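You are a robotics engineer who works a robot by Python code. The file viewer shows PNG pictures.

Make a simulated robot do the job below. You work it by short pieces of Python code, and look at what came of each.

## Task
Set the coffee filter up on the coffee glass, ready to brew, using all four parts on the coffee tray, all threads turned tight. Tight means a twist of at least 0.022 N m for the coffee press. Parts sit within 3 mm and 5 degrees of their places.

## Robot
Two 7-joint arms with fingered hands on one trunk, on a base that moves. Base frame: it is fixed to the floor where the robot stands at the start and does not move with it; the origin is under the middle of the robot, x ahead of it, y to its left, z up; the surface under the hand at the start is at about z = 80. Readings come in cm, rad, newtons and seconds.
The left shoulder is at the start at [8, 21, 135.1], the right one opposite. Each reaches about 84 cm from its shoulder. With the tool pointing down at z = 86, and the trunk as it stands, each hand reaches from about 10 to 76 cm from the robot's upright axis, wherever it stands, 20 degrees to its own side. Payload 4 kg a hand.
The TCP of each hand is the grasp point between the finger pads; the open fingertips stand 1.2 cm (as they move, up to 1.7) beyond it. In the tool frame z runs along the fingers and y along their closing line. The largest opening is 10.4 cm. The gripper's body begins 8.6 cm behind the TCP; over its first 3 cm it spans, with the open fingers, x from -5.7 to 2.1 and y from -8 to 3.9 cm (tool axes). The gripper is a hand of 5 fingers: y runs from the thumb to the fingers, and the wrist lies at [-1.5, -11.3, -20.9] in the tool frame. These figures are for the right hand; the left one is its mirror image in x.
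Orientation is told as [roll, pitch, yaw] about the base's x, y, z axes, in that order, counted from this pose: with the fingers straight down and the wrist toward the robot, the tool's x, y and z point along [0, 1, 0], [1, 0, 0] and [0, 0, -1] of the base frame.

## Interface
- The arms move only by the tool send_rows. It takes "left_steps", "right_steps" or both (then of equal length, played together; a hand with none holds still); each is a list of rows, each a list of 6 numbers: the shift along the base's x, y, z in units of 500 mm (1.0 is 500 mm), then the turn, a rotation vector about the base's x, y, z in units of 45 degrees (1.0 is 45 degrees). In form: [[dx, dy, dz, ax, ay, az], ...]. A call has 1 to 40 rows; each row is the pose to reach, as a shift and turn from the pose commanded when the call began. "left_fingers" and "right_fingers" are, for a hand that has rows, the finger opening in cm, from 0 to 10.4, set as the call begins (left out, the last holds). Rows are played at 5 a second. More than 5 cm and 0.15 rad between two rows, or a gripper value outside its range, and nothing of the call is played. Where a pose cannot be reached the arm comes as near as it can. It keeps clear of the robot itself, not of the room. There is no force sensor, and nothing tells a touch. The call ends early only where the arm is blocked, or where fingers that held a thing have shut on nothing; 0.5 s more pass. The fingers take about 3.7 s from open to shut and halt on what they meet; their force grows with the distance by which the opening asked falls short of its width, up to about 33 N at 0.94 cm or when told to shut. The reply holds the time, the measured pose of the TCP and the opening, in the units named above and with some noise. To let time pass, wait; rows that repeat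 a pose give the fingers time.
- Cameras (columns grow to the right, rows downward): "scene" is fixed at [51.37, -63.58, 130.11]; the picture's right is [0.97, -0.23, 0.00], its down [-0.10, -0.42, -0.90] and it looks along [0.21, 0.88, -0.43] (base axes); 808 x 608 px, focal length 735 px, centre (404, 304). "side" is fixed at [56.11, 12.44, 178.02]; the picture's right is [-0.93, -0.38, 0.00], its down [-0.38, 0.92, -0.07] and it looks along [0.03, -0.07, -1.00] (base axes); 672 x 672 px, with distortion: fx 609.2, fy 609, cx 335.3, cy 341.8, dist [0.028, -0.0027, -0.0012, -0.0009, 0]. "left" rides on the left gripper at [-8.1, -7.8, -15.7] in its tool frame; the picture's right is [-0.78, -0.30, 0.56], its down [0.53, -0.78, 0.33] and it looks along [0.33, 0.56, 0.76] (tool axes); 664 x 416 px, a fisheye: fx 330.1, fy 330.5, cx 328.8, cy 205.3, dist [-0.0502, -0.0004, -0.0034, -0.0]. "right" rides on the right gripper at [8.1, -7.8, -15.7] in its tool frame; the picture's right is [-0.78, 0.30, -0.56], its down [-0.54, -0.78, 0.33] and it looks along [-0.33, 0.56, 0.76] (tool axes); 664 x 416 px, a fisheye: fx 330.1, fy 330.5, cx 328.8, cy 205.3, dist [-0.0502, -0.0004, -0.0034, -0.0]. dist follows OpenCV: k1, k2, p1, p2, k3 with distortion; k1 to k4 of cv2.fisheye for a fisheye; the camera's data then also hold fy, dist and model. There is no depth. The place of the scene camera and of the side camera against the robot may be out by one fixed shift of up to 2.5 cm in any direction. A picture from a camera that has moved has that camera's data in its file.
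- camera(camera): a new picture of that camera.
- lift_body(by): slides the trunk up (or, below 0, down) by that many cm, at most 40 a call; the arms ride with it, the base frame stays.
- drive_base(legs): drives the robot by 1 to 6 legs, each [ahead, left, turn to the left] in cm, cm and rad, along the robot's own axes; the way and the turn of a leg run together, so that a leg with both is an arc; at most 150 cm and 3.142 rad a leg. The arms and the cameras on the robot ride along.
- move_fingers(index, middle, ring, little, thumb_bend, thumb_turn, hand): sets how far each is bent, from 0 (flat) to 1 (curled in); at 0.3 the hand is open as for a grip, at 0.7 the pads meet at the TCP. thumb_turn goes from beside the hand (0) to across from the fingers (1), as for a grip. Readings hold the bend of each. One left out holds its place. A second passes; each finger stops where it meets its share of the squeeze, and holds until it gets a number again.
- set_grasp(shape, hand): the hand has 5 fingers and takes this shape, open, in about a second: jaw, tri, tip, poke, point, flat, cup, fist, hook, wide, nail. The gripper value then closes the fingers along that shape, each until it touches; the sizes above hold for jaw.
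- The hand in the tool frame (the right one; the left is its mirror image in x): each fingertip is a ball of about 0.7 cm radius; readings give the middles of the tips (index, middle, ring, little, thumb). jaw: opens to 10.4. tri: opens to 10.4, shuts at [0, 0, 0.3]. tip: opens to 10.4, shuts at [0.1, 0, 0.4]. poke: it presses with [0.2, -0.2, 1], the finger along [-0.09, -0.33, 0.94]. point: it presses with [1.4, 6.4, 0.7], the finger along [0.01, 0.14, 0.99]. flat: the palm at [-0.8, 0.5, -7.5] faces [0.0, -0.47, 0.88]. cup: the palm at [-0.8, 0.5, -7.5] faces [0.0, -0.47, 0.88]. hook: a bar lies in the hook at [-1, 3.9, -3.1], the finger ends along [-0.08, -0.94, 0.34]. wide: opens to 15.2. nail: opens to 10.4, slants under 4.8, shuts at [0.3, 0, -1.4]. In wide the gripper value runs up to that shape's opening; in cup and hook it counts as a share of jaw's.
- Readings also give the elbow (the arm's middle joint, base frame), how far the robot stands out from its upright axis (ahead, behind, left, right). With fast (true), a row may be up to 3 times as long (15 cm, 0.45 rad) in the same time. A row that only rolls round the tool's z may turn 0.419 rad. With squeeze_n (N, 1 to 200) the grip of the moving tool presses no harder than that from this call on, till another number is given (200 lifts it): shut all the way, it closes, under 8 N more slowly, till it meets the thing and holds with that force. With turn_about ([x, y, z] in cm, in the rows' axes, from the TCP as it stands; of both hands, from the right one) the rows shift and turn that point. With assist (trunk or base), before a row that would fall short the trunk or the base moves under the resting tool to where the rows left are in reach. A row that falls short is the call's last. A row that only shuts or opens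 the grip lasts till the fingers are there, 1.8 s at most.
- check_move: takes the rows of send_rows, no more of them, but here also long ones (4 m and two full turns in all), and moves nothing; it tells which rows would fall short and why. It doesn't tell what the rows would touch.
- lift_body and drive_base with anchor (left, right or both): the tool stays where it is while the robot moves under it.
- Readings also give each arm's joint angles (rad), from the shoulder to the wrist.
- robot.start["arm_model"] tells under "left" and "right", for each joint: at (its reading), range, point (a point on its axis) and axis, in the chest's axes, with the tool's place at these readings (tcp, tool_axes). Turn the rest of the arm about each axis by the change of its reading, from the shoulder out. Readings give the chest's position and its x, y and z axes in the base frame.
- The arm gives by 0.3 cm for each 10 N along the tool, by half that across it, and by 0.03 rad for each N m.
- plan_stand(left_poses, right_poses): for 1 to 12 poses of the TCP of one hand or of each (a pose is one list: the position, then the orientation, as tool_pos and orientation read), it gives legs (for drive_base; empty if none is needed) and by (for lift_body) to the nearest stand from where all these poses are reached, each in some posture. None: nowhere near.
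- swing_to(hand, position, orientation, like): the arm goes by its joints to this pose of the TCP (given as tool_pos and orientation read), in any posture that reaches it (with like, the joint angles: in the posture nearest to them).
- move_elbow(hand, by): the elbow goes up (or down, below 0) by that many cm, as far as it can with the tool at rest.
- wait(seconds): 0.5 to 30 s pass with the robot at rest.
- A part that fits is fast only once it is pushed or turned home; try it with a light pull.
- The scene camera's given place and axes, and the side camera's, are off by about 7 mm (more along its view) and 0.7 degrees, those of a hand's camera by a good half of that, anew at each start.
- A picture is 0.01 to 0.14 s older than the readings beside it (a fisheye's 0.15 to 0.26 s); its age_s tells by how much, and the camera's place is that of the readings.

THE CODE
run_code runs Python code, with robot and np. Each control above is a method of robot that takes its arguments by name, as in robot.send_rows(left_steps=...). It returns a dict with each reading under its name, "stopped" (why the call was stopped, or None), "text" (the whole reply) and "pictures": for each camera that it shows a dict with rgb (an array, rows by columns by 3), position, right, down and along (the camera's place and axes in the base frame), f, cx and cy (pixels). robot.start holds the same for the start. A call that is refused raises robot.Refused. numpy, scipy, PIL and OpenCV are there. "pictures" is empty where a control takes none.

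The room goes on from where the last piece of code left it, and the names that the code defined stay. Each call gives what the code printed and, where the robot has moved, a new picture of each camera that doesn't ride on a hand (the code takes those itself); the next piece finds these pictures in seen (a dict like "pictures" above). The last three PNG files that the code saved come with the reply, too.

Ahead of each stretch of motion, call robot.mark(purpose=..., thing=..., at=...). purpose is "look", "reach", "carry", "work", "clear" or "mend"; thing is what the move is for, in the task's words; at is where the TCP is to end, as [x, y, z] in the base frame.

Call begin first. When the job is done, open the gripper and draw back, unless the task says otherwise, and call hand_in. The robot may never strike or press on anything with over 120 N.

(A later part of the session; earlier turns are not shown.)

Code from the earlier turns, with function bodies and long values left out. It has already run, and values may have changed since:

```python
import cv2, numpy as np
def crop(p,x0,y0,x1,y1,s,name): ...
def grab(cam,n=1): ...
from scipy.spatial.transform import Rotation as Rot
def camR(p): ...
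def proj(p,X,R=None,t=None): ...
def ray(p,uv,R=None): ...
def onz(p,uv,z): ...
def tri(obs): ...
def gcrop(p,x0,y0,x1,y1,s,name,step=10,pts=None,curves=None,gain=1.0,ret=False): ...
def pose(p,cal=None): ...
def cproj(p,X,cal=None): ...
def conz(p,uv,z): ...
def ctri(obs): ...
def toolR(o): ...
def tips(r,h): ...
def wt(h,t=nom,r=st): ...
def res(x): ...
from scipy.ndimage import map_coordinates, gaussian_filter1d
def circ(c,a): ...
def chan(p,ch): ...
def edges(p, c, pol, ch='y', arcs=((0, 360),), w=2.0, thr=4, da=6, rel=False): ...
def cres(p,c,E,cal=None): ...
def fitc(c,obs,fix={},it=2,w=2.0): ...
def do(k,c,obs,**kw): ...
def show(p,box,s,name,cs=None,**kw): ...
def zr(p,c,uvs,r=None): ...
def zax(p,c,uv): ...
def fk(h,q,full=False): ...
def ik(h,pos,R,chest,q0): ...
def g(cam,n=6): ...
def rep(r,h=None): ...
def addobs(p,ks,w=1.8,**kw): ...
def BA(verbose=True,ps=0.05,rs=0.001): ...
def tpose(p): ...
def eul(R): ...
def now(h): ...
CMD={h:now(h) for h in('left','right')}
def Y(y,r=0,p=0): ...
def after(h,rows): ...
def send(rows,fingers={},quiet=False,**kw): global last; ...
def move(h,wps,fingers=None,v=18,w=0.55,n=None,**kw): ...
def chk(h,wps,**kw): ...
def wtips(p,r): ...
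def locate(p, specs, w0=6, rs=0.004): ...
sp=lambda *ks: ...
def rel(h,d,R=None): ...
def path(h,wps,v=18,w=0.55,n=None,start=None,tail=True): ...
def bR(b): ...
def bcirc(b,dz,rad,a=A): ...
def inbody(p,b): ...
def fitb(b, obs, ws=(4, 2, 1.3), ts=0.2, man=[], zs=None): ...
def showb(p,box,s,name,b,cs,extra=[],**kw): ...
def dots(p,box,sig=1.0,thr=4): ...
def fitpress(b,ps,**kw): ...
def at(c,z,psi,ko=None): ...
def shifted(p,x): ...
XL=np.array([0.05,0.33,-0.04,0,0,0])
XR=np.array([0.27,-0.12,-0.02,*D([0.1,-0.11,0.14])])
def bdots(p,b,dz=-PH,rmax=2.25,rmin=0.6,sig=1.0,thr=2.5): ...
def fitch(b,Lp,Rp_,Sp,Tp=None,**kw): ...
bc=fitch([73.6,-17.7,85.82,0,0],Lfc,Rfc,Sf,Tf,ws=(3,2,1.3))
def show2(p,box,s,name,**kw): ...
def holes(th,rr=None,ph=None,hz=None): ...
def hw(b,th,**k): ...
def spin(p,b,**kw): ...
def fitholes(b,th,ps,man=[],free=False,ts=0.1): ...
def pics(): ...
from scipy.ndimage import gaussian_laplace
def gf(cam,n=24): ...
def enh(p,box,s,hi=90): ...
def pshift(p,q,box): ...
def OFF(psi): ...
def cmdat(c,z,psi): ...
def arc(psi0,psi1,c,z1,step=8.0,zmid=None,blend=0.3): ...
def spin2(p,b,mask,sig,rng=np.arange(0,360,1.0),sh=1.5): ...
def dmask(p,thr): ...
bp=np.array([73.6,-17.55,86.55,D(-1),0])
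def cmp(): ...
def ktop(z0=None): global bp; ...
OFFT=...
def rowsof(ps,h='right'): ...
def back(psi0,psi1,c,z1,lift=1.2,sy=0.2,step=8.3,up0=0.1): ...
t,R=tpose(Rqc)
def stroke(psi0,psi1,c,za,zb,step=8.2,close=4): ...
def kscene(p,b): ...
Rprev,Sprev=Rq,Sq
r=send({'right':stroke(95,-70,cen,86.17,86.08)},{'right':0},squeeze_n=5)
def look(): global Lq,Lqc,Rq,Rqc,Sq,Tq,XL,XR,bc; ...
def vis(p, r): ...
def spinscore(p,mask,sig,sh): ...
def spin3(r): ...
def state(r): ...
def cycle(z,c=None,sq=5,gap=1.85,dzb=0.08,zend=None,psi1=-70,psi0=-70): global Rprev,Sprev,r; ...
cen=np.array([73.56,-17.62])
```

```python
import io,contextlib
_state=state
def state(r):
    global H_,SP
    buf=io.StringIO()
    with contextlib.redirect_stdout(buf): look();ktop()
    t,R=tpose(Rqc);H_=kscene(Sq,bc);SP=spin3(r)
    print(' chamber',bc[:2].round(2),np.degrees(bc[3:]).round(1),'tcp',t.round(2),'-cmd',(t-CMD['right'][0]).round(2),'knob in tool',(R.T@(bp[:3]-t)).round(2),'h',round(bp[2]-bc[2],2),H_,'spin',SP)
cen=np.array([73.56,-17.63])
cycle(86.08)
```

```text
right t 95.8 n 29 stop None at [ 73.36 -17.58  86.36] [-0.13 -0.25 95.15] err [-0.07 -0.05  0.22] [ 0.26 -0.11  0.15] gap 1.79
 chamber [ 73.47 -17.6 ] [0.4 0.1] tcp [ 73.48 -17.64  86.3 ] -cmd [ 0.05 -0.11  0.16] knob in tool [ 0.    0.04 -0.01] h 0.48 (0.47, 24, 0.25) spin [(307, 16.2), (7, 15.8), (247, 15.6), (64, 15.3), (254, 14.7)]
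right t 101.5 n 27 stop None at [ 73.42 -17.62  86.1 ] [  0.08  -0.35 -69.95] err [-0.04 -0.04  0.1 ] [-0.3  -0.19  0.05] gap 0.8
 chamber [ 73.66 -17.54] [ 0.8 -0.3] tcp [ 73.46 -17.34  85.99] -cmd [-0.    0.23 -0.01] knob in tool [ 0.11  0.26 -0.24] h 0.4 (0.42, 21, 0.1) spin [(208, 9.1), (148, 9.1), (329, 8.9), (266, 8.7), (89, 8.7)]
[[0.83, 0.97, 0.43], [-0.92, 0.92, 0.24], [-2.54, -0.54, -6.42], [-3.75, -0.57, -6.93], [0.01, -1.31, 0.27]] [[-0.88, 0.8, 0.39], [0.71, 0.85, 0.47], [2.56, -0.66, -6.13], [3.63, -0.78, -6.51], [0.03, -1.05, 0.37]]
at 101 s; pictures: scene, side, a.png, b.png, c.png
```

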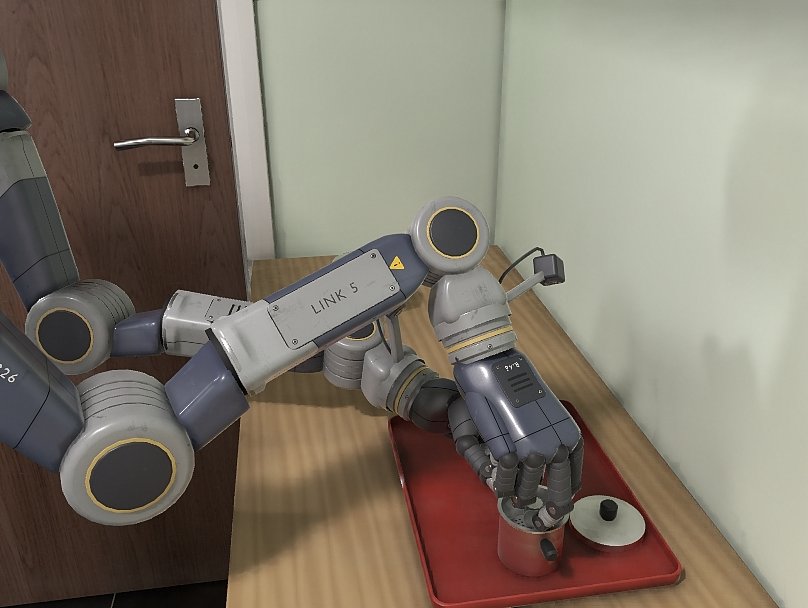

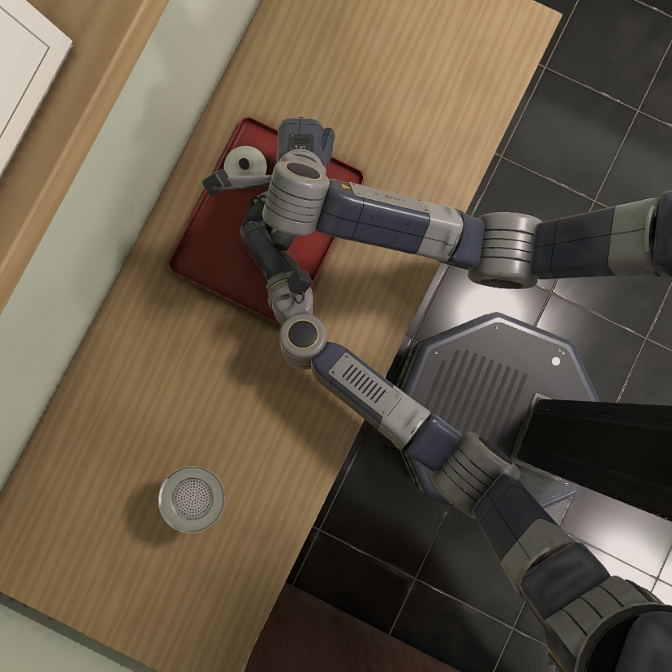

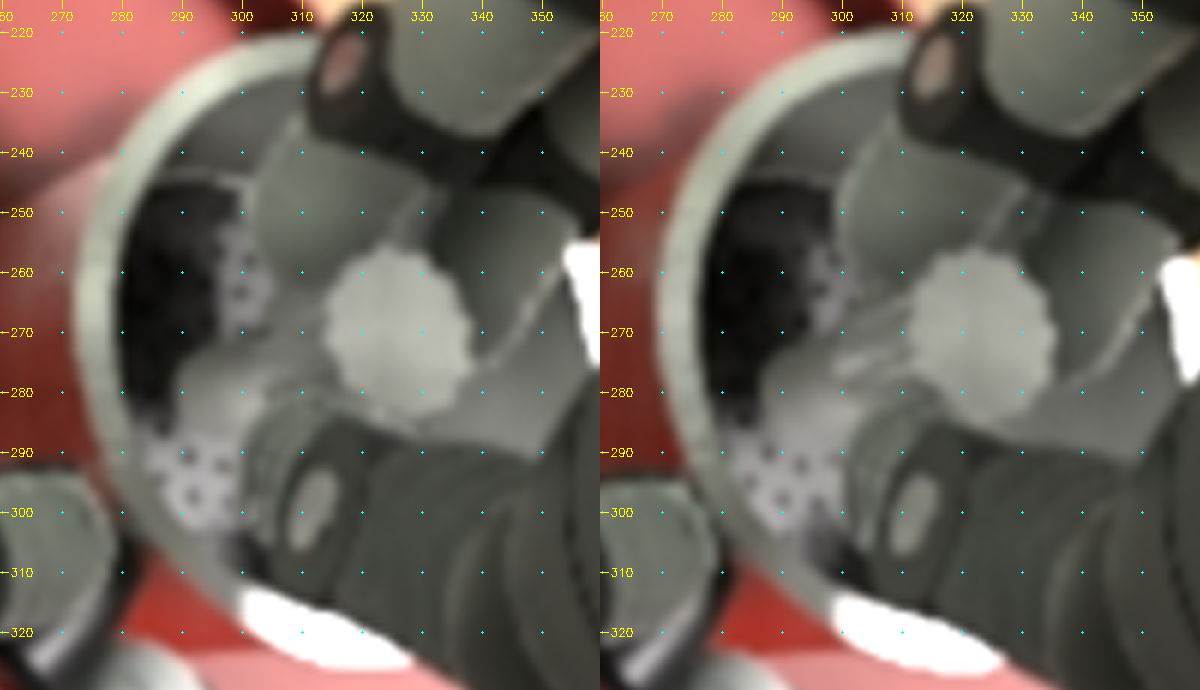

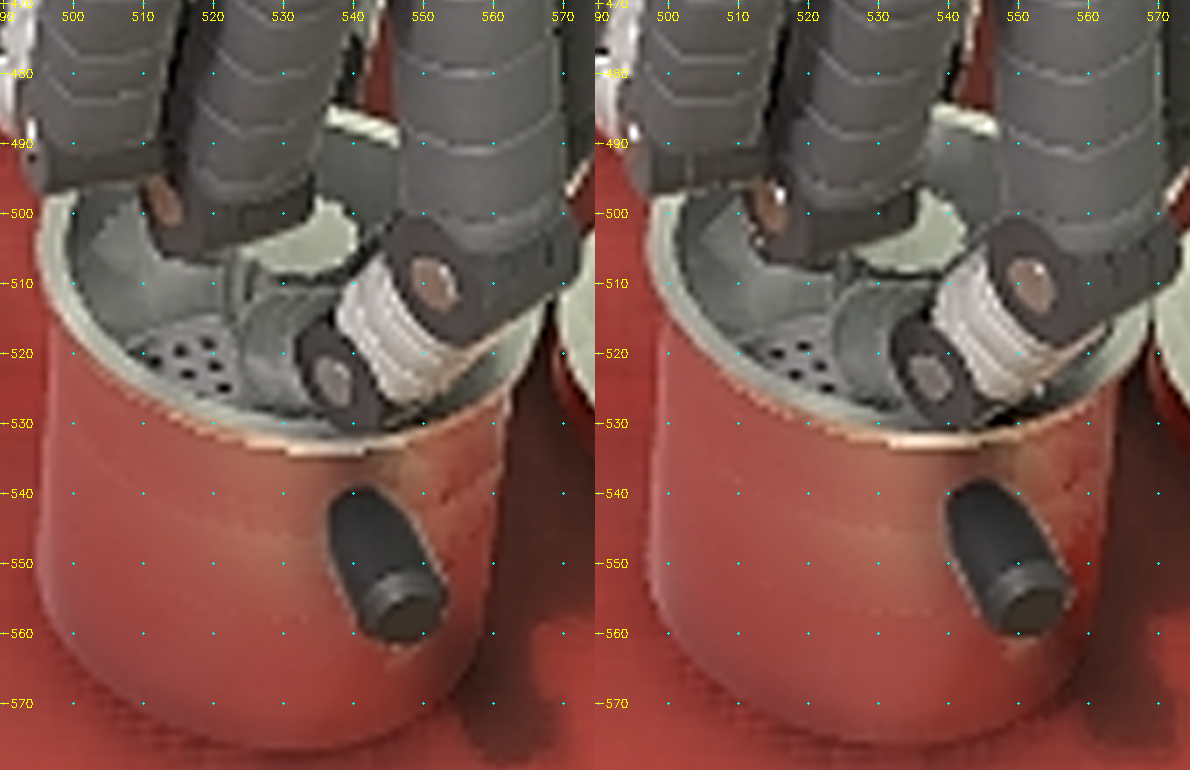

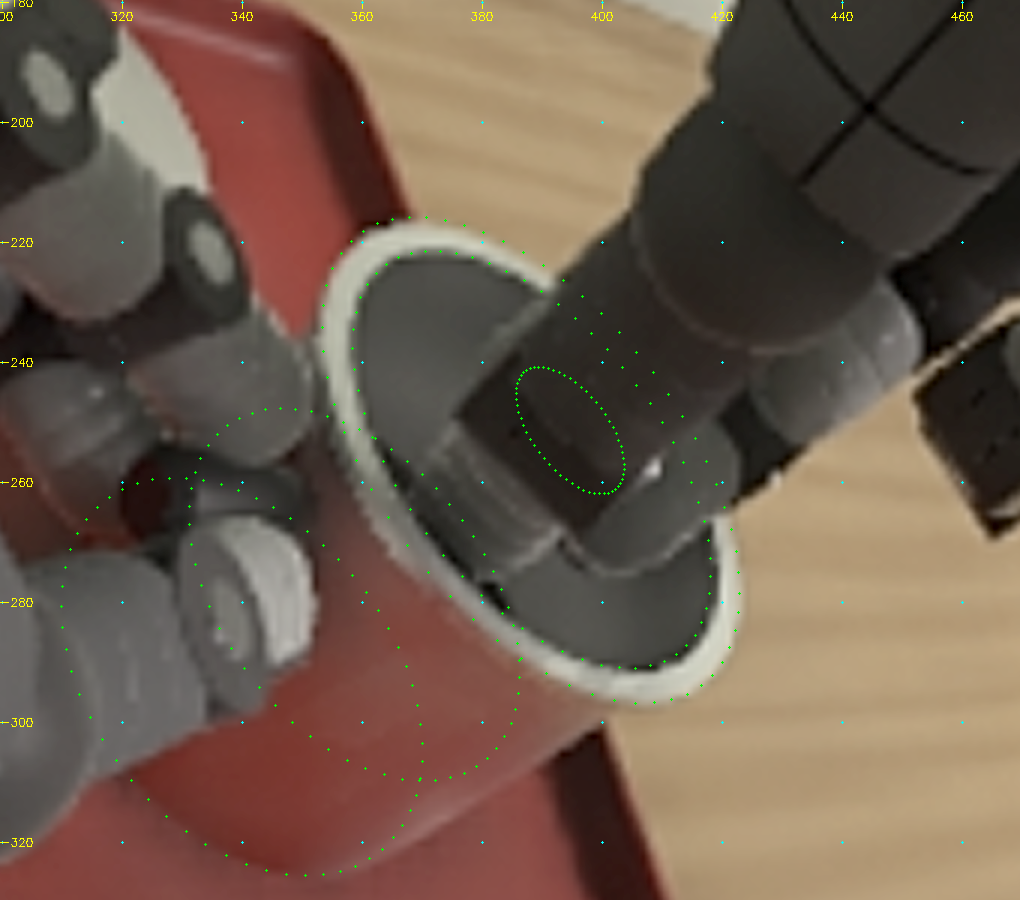

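```python
cen=np.array([73.58,-17.62])
cycle(86.04)
```

```text
right t 107.7 n 29 stop None at [ 73.57 -17.55  86.27] [-0.1  -0.39 95.02] err [-0.07 -0.07  0.17] [ 0.39 -0.07  0.02] gap 1.71
 chamber [ 73.68 -17.6 ] [0.4 0.1] tcp [ 73.79 -17.64  86.18] -cmd [ 0.15 -0.15  0.08] knob in tool [ 0.1   0.05 -0.06] h 0.41 (0.43, 25, 0.19) spin [(148, 14.8), (208, 14.6), (266, 14.1), (89, 13.9), (36, 13.4)]
right t 113.4 n 27 stop None at [ 73.32 -17.71  86.19] [  0.05  -0.05 -70.11] err [-0.16 -0.15  0.23] [-0.04 -0.06 -0.11] gap 0.45
 chamber [ 73.51 -17.51] [ 0.7 -0.4] tcp [ 73.41 -17.27  86.09] -cmd [-0.08  0.3   0.13] knob in tool [ 0.01  0.27 -0.1 ] h 0.36 (0.4, 21, 0.1) spin [(45, 9.6), (345, 9.6), (286, 9.4), (102, 9.4), (228, 9.1)]
[[0.92, 0.98, 0.52], [-0.85, 1.02, 0.46], [-2.55, -0.47, -6.38], [-3.64, -0.57, -6.92], [-0.01, -1.25, 0.47]] [[-0.91, 0.75, 0.5], [0.71, 0.85, 0.47], [2.56, -0.66, -6.13], [3.63, -0.78, -6.51], [-0.09, -1.1, 0.21]]
at 113 s; pictures: scene, side, a.png, b.png, c.png
```

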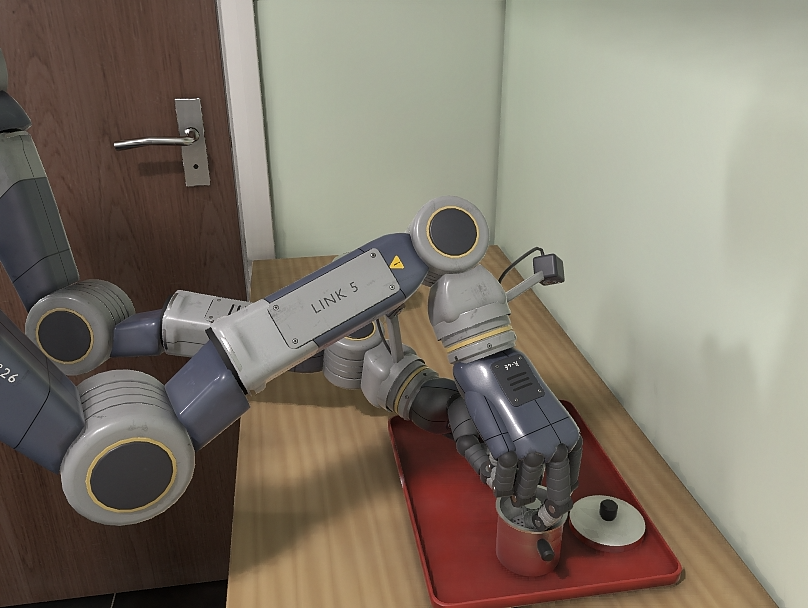

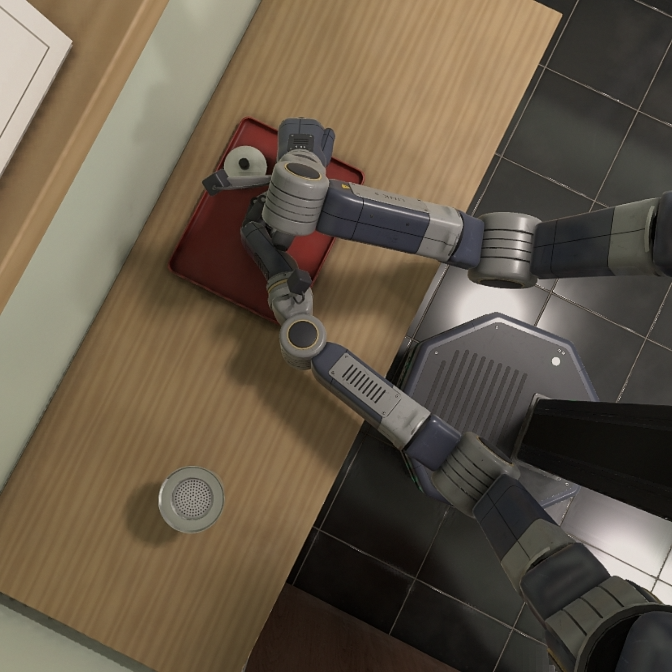

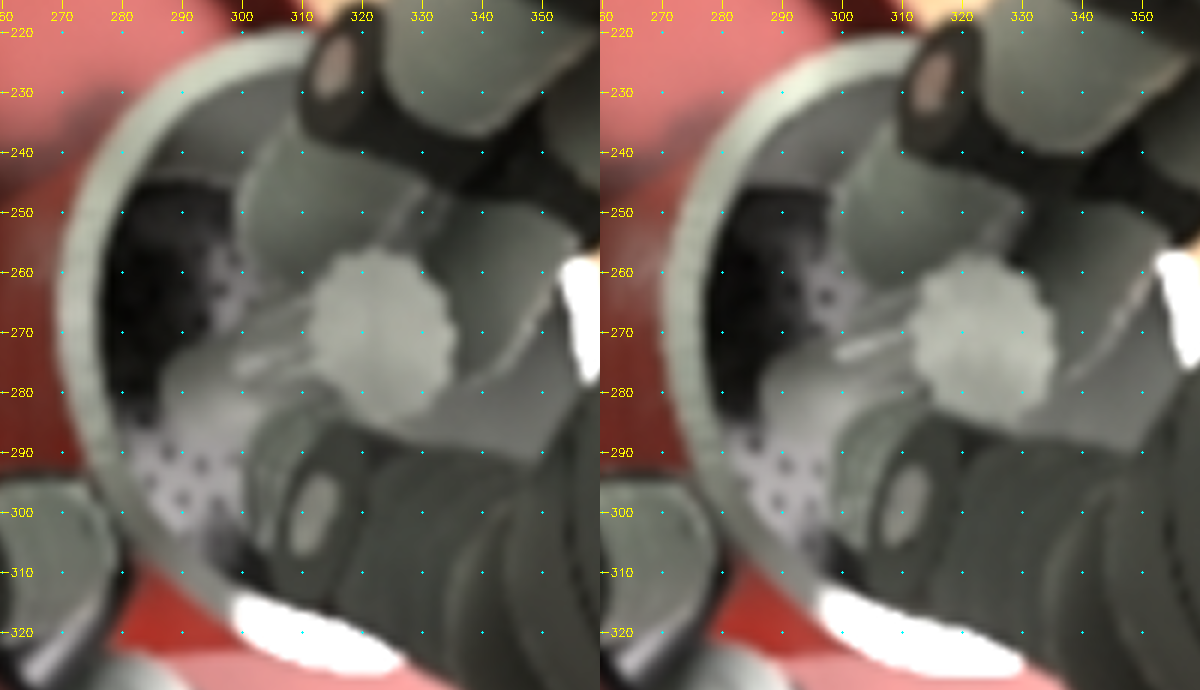

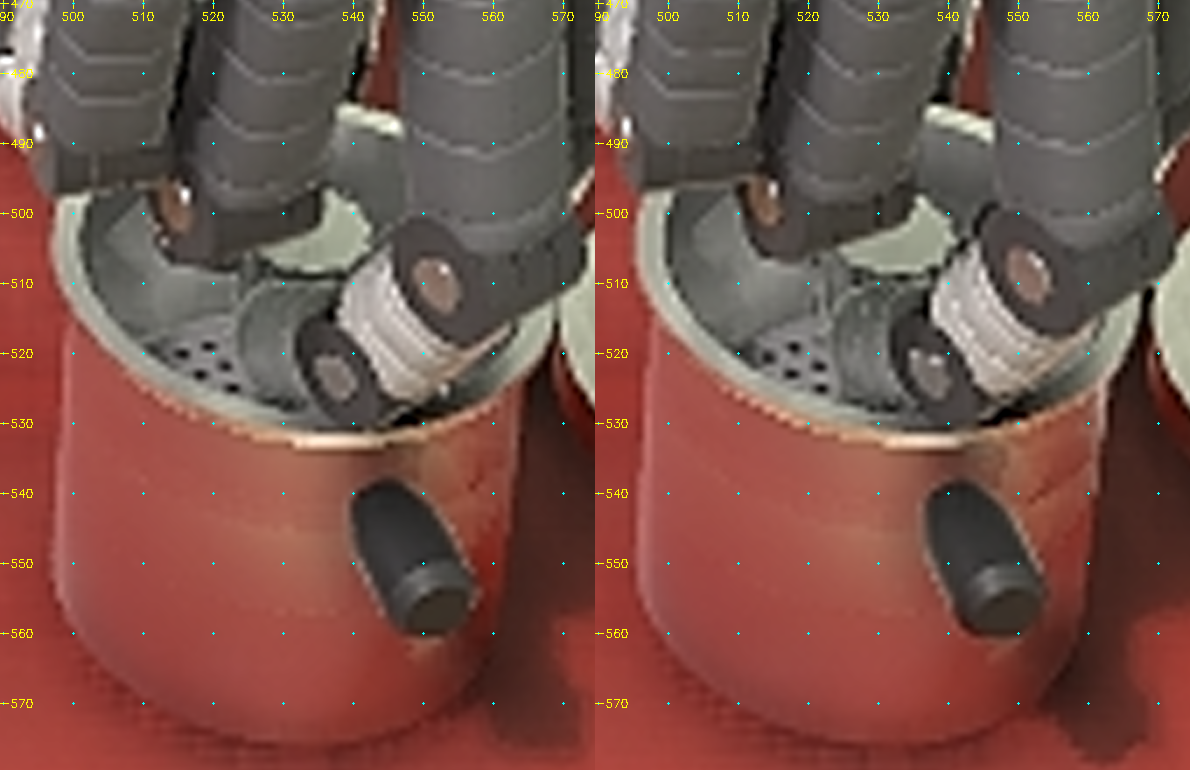

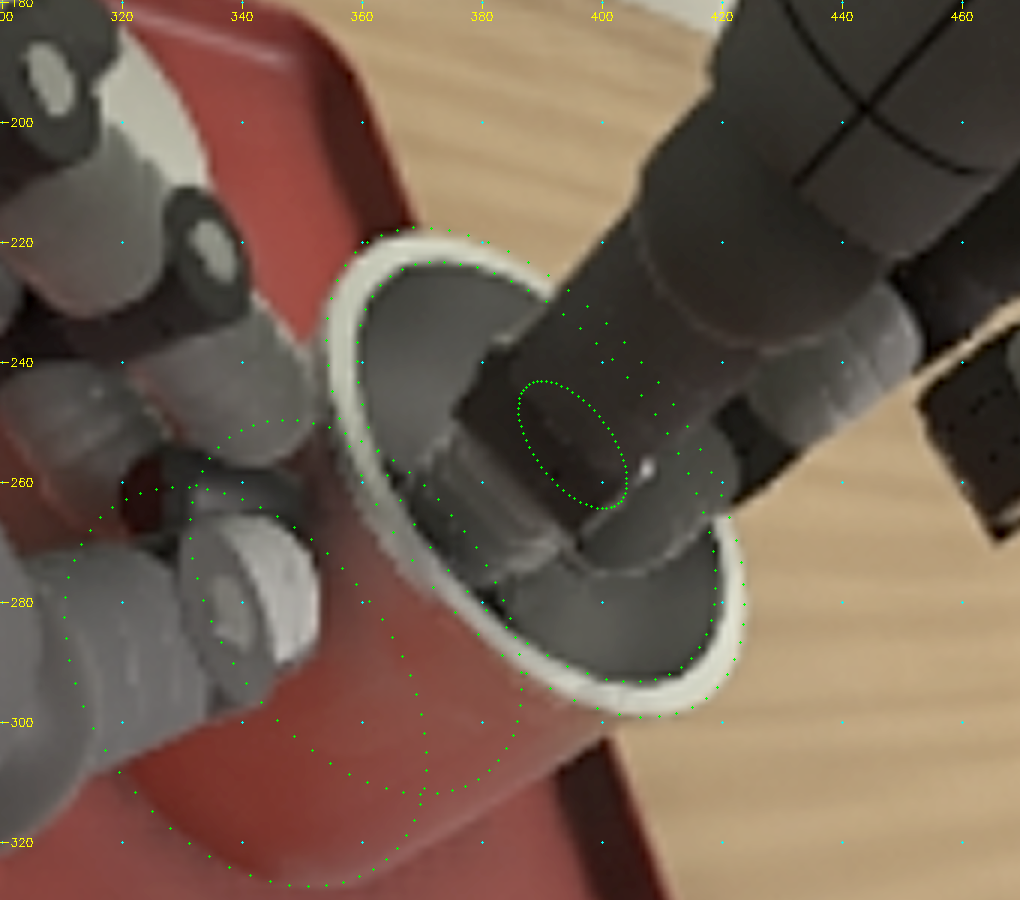

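```python
cycle(85.99)
```

```text
right t 120.5 n 29 stop None at [ 73.28 -17.45  86.15] [-0.13 -0.19 95.11] err [-0.21  0.01  0.1 ] [ 0.2  -0.11  0.11] gap 1.96
 chamber [ 73.56 -17.61] [ 0.6 -0.3] tcp [ 73.63 -17.6   86.28] -cmd [ 0.13 -0.15  0.23] knob in tool [ 0.07 -0.01  0.06] h 0.39 (0.36, 24, 0.2) spin [(346, 18.3), (44, 17.9), (287, 17.8), (103, 17.2), (229, 16.5)]
right t 126.3 n 27 stop None at [ 73.38 -17.86  85.99] [  0.25  -0.1  -69.95] err [-0.11 -0.3   0.08] [-0.   -0.27  0.05] gap 0.69
 chamber [ 73.57 -17.46] [ 0.9 -0.4] tcp [ 73.42 -17.42  86.01] -cmd [-0.07  0.14  0.1 ] knob in tool [ 0.13  0.1  -0.13] h 0.31 (0.36, 19, 0.21) spin [(178, 9.8), (120, 9.7), (239, 9.6), (61, 9.1), (299, 9.1)]
[[0.9, 0.92, 0.42], [-0.88, 0.82, 0.37], [-2.53, -0.42, -6.38], [-3.7, -0.59, -6.91], [0.13, -1.48, 0.27]] [[-0.92, 0.73, 0.4], [0.71, 0.85, 0.47], [2.56, -0.66, -6.13], [3.63, -0.78, -6.51], [0.04, -1.05, 0.35]]
at 126 s; pictures: scene, side, a.png, b.png, c.png
```

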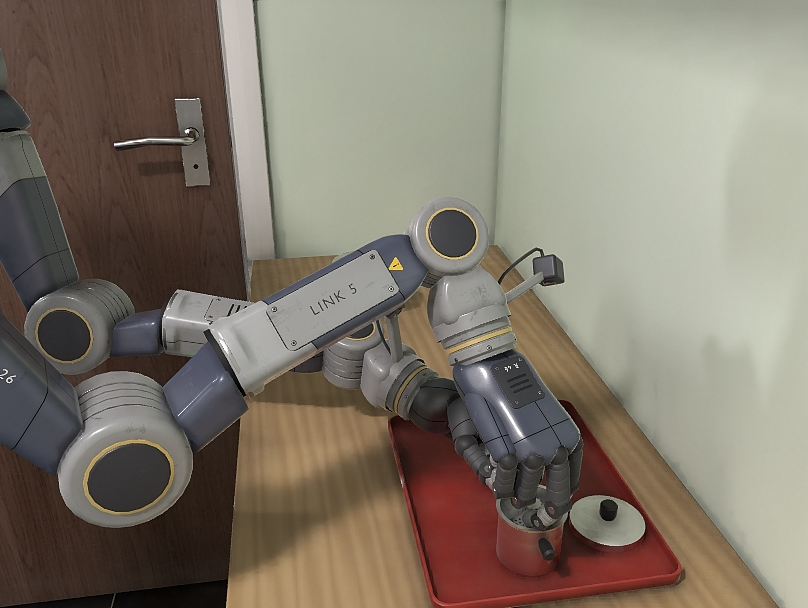

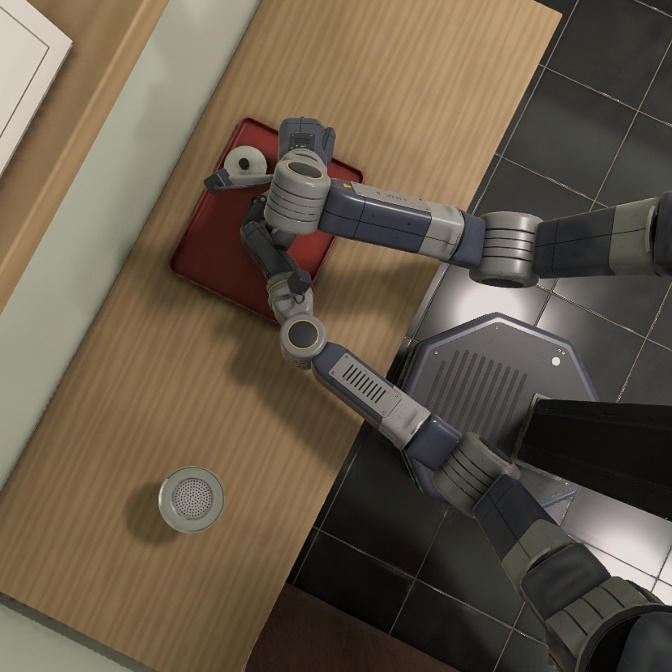

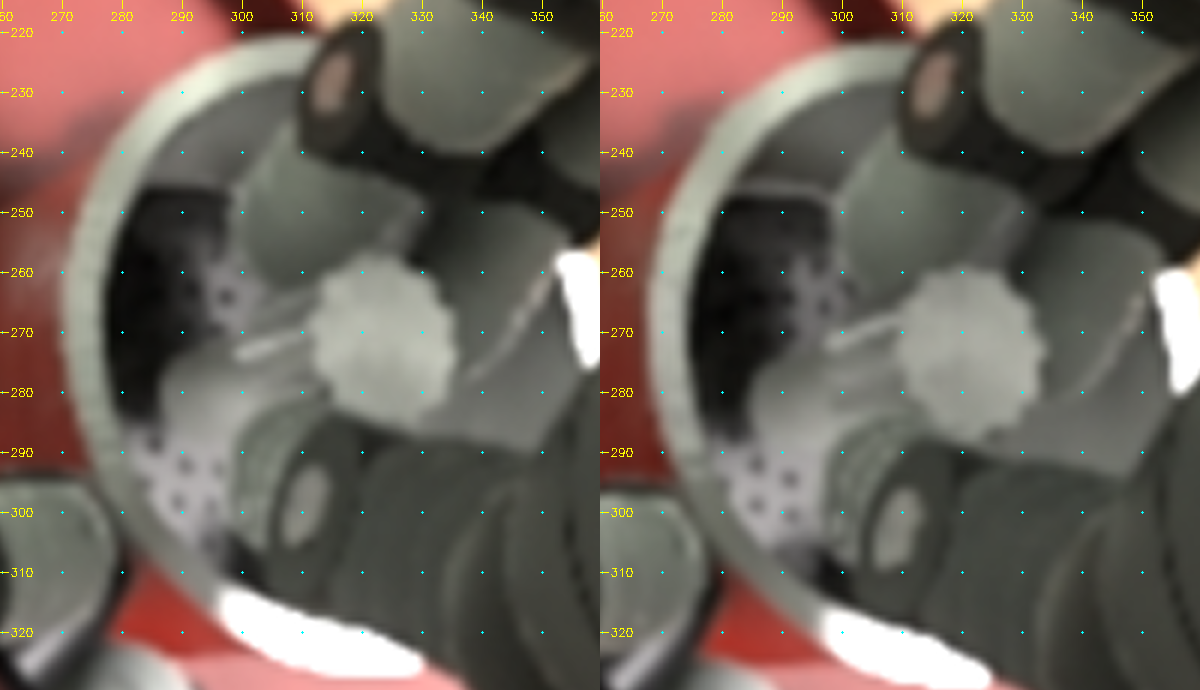

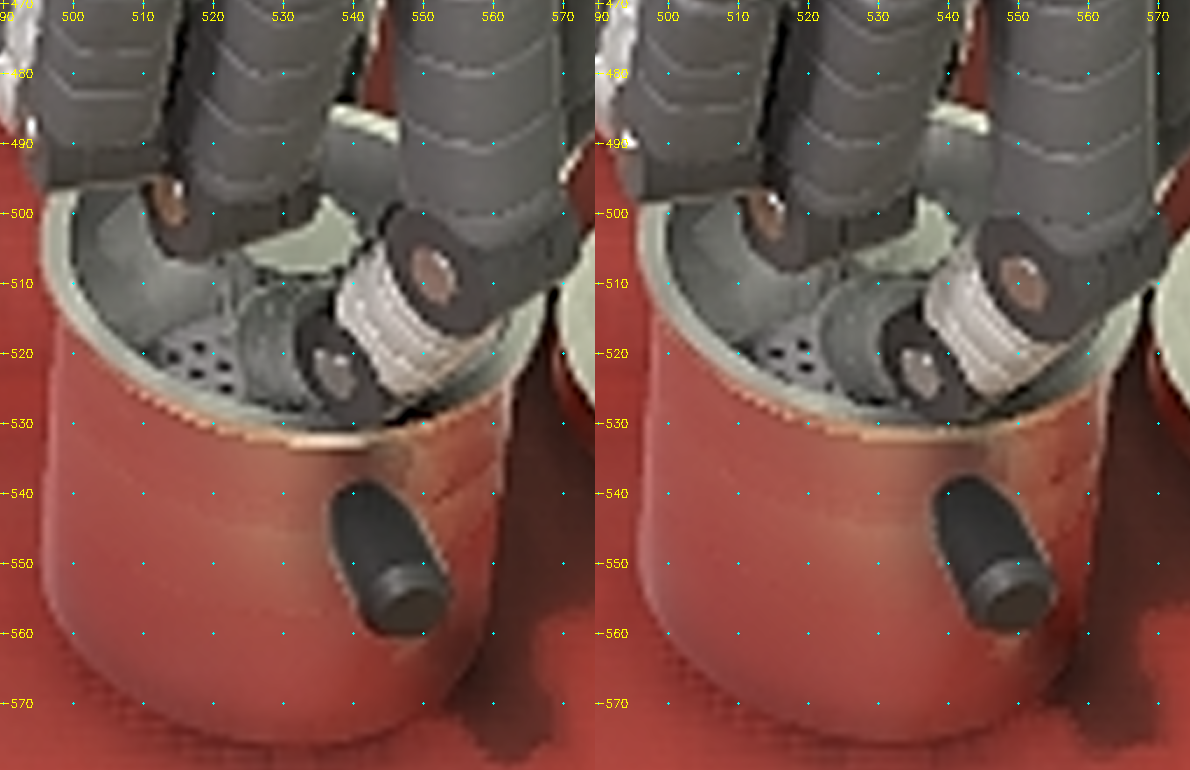

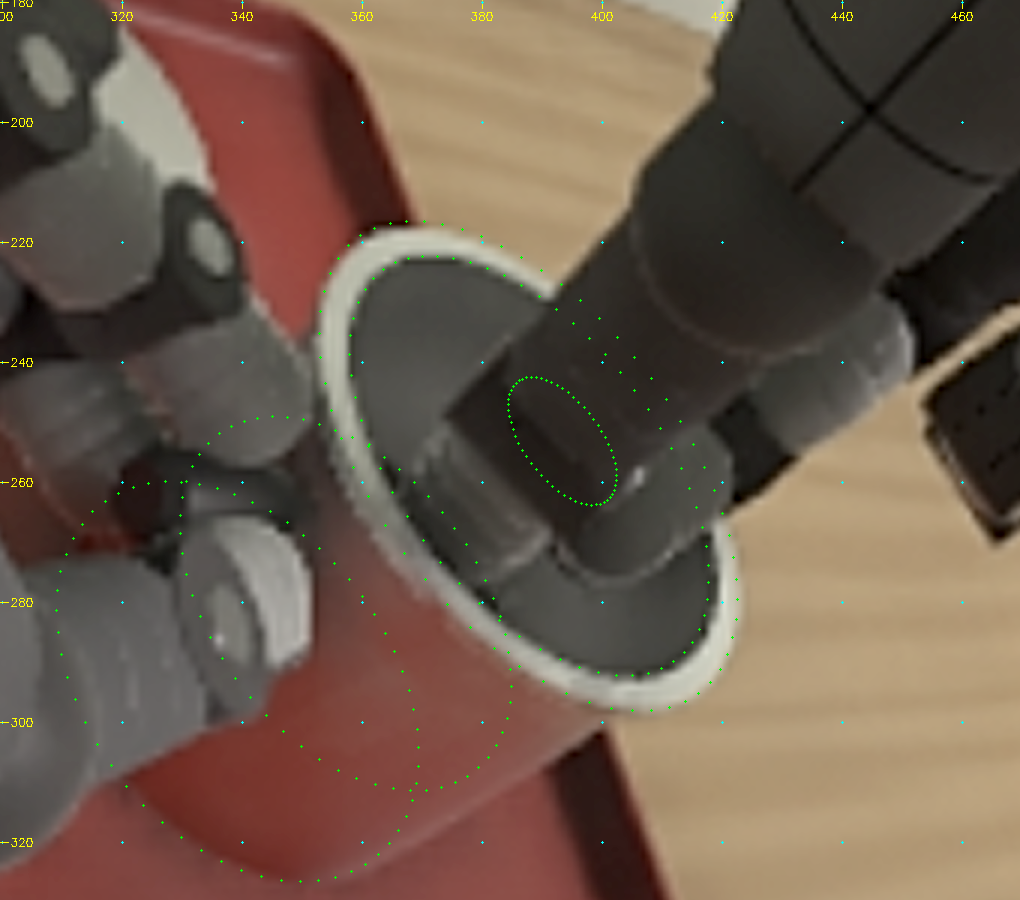

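```python
def cycle(z,sq=5,gap=1.7,dzb=0.1,zend=None,psi1=-70,psi0=-70,sy=0.08):
    global Rprev,Sprev,r,SP0
    c=cen;Rprev,Sprev=Rq,Sq
    robot.mark(purpose='reach',thing='coffee press',at=list(cmdat(c,z,95)[0]))
    r=send({'right':back(psi0,95,[bc[0],(bc[1]+c[1])/2],z+dzb,sy=sy,lift=1.1,up0=0.2)},{'right':gap});state(r);SP0=SP
    t,R=tpose(Rqc);k=R.T@(bp[:3]-t)
    if r['stopped'] or np.hypot(k[0],k[1]-0.17)>0.3: print('knob off',k);cmp();return
    robot.mark(purpose='work',thing='coffee press',at=list(cmdat(c,z-0.06,psi1)[0]))
    r=send({'right':stroke(95,psi1,c,z,z-0.03 if zend is None else zend)},{'right':0},squeeze_n=sq);state(r);cmp()
    print('expected',(SP0[0][0]-95+psi1)%360,r['right_fingertips'],r['left_fingertips'])
cen=np.array([73.58,-17.6])
cycle(85.92)
```

```text
right t 132.3 n 29 stop None at [ 73.35 -17.77  86.23] [ 0.17 -0.39 94.96] err [-0.22 -0.17  0.23] [ 0.38  0.2  -0.04] gap 1.76
 chamber [ 73.61 -17.65] [0.6 0.1] tcp [ 73.69 -17.73  86.25] -cmd [ 0.12 -0.13  0.25] knob in tool [0.07 0.08 0.03] h 0.39 (0.34, 20, 0.1) spin [(123, 16.2), (182, 16.2), (241, 15.7), (65, 15.5), (299, 14.8)]
right t 138.6 n 27 stop None at [ 73.33 -17.62  86.06] [  0.02  -0.21 -69.71] err [-0.16 -0.07  0.2 ] [-0.19 -0.09  0.29] gap 0.78
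 chamber [ 73.48 -17.54] [ 1. -0.] tcp [ 73.49 -17.28  86.02] -cmd [-0.    0.26  0.16] knob in tool [-0.1   0.25 -0.09] h 0.28 (0.31, 22, 0.2) spin [(75, 8.2), (17, 7.7), (133, 7.6), (315, 7.4), (346, 7.2)]
expected 318 [[0.92, 0.93, 0.39], [-0.87, 1.02, 0.43], [-2.47, -0.53, -6.39], [-3.66, -0.63, -6.93], [0.07, -1.32, 0.3]] [[-0.92, 0.73, 0.4], [0.84, 0.91, 0.51], [2.56, -0.66, -6.13], [3.63, -0.78, -6.51], [-0.13, -1.14, 0.26]]
at 139 s; pictures: scene, side, a.png, b.png, c.png
```

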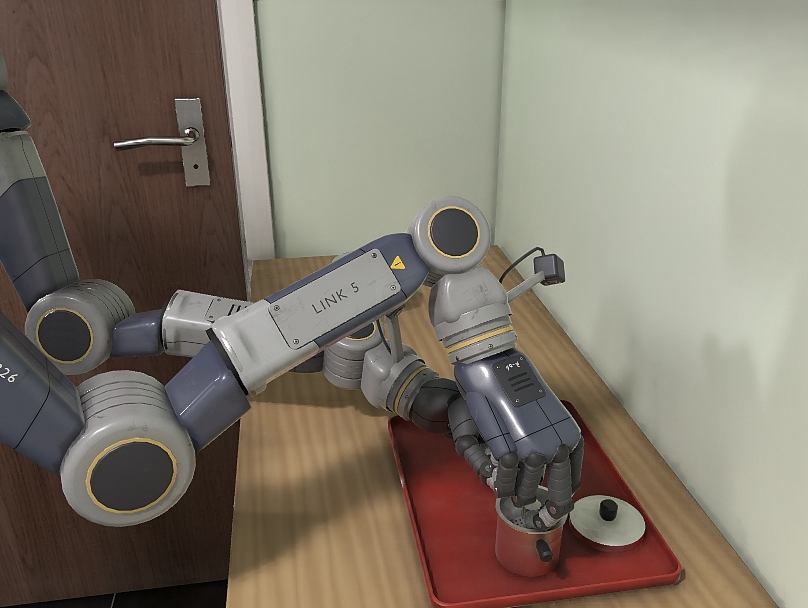

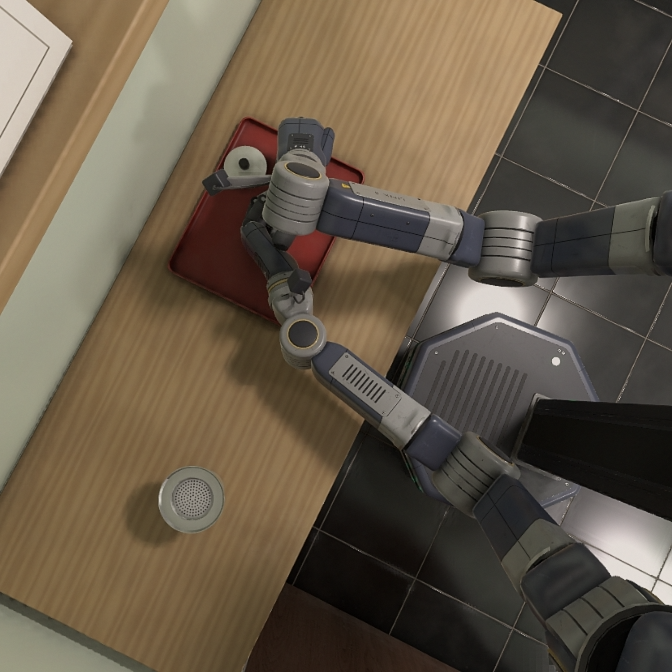

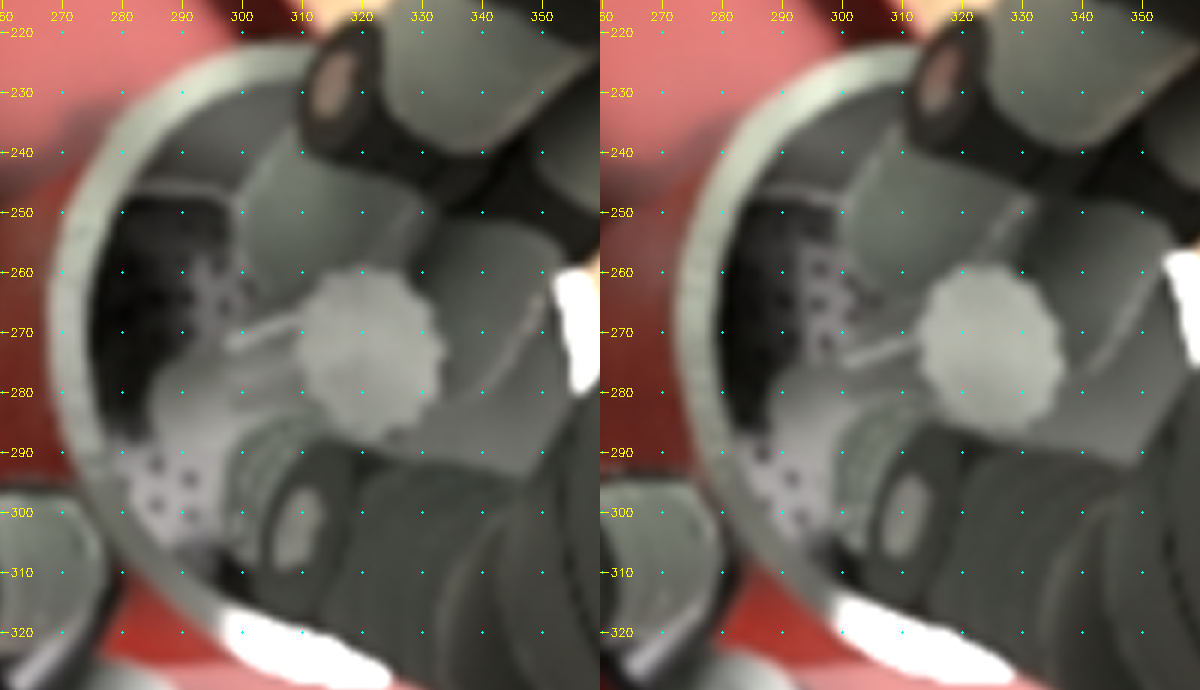

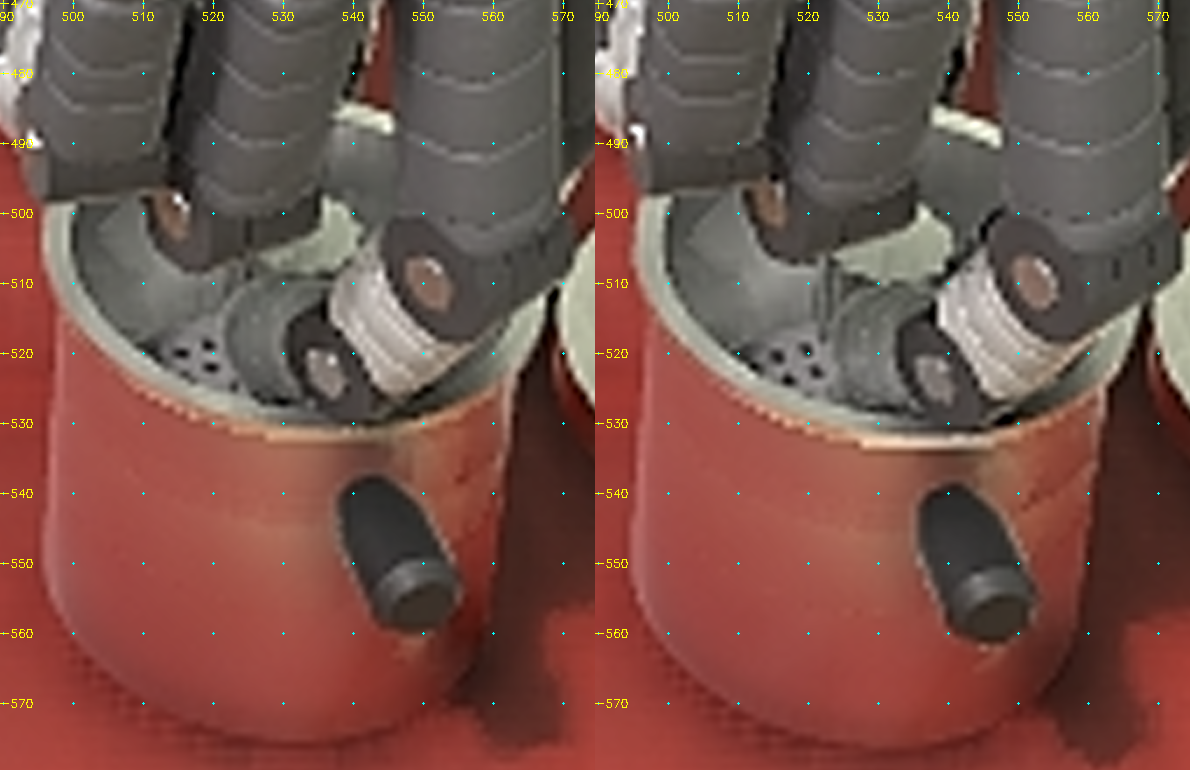

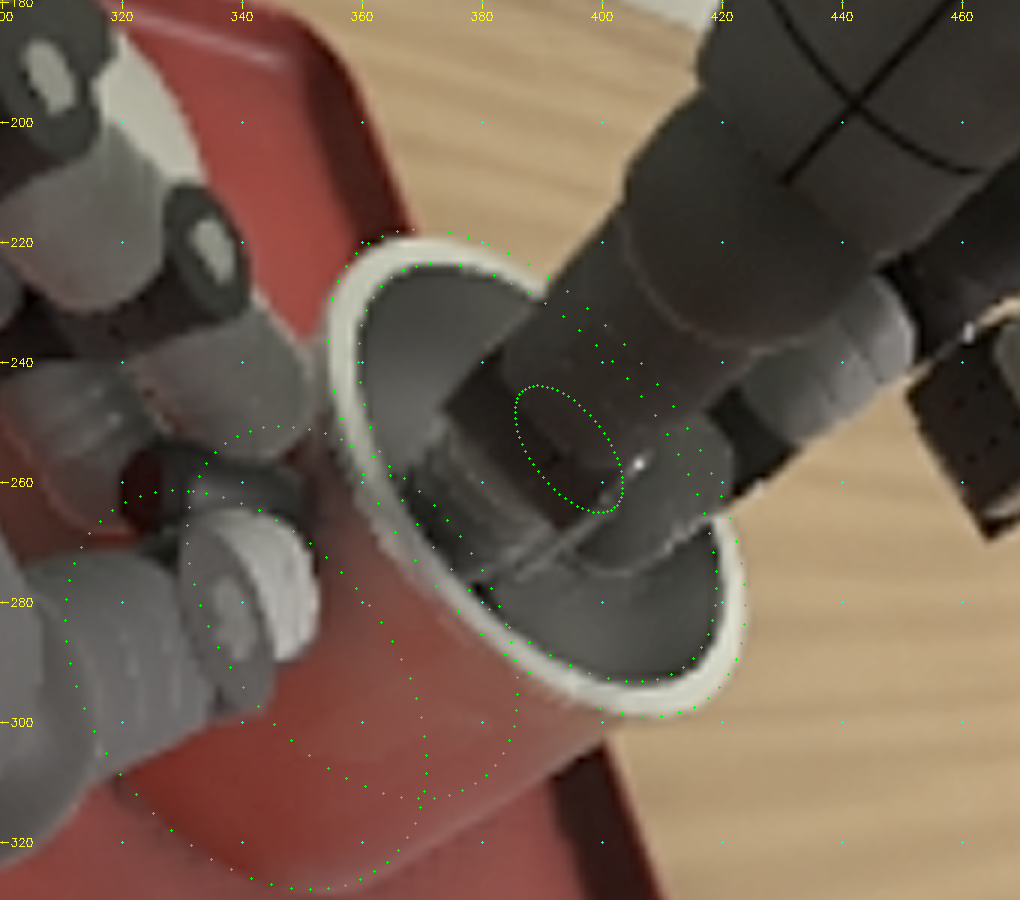

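```python
cycle(85.96,dzb=0.12,zend=85.96)
```

```text
right t 144.9 n 29 stop None at [ 73.15 -17.84  86.07] [ 0.23  0.02 94.94] err [-0.32 -0.2   0.01] [-0.04  0.23 -0.06] gap 1.57
 chamber [ 73.5  -17.63] [0.5 0.3] tcp [ 73.39 -17.97  86.28] -cmd [-0.08 -0.34  0.22] knob in tool [-0.14  0.32  0.11] h 0.34 (0.29, 21, 0.21) spin [(16, 14.9), (317, 14.8), (74, 14.7), (259, 14.3), (132, 14.1)]
right t 150.9 n 27 stop None at [ 73.31 -17.7   86.03] [ -0.13  -0.35 -69.83] err [-0.17 -0.15  0.1 ] [-0.37 -0.    0.17] gap 0.53
 chamber [ 73.43 -17.56] [ 0.6 -0.5] tcp [ 73.42 -17.23  86.06] -cmd [-0.06  0.31  0.13] knob in tool [-0.12  0.32  0.01] h 0.22 (0.24, 24, 0.2) spin [(213, 8.6), (126, 8.6), (271, 8.5), (69, 8.4), (154, 8.3)]
expected 211 [[0.9, 1.06, 0.47], [-0.84, 1.28, 0.42], [-2.56, -0.6, -6.35], [-3.65, -0.57, -6.88], [-0.01, -1.3, 0.32]] [[-0.92, 0.73, 0.4], [0.9, 0.9, 0.37], [2.56, -0.66, -6.13], [3.63, -0.78, -6.51], [0.01, -1.0, 0.34]]
at 151 s; pictures: scene, side, a.png, b.png, c.png
```

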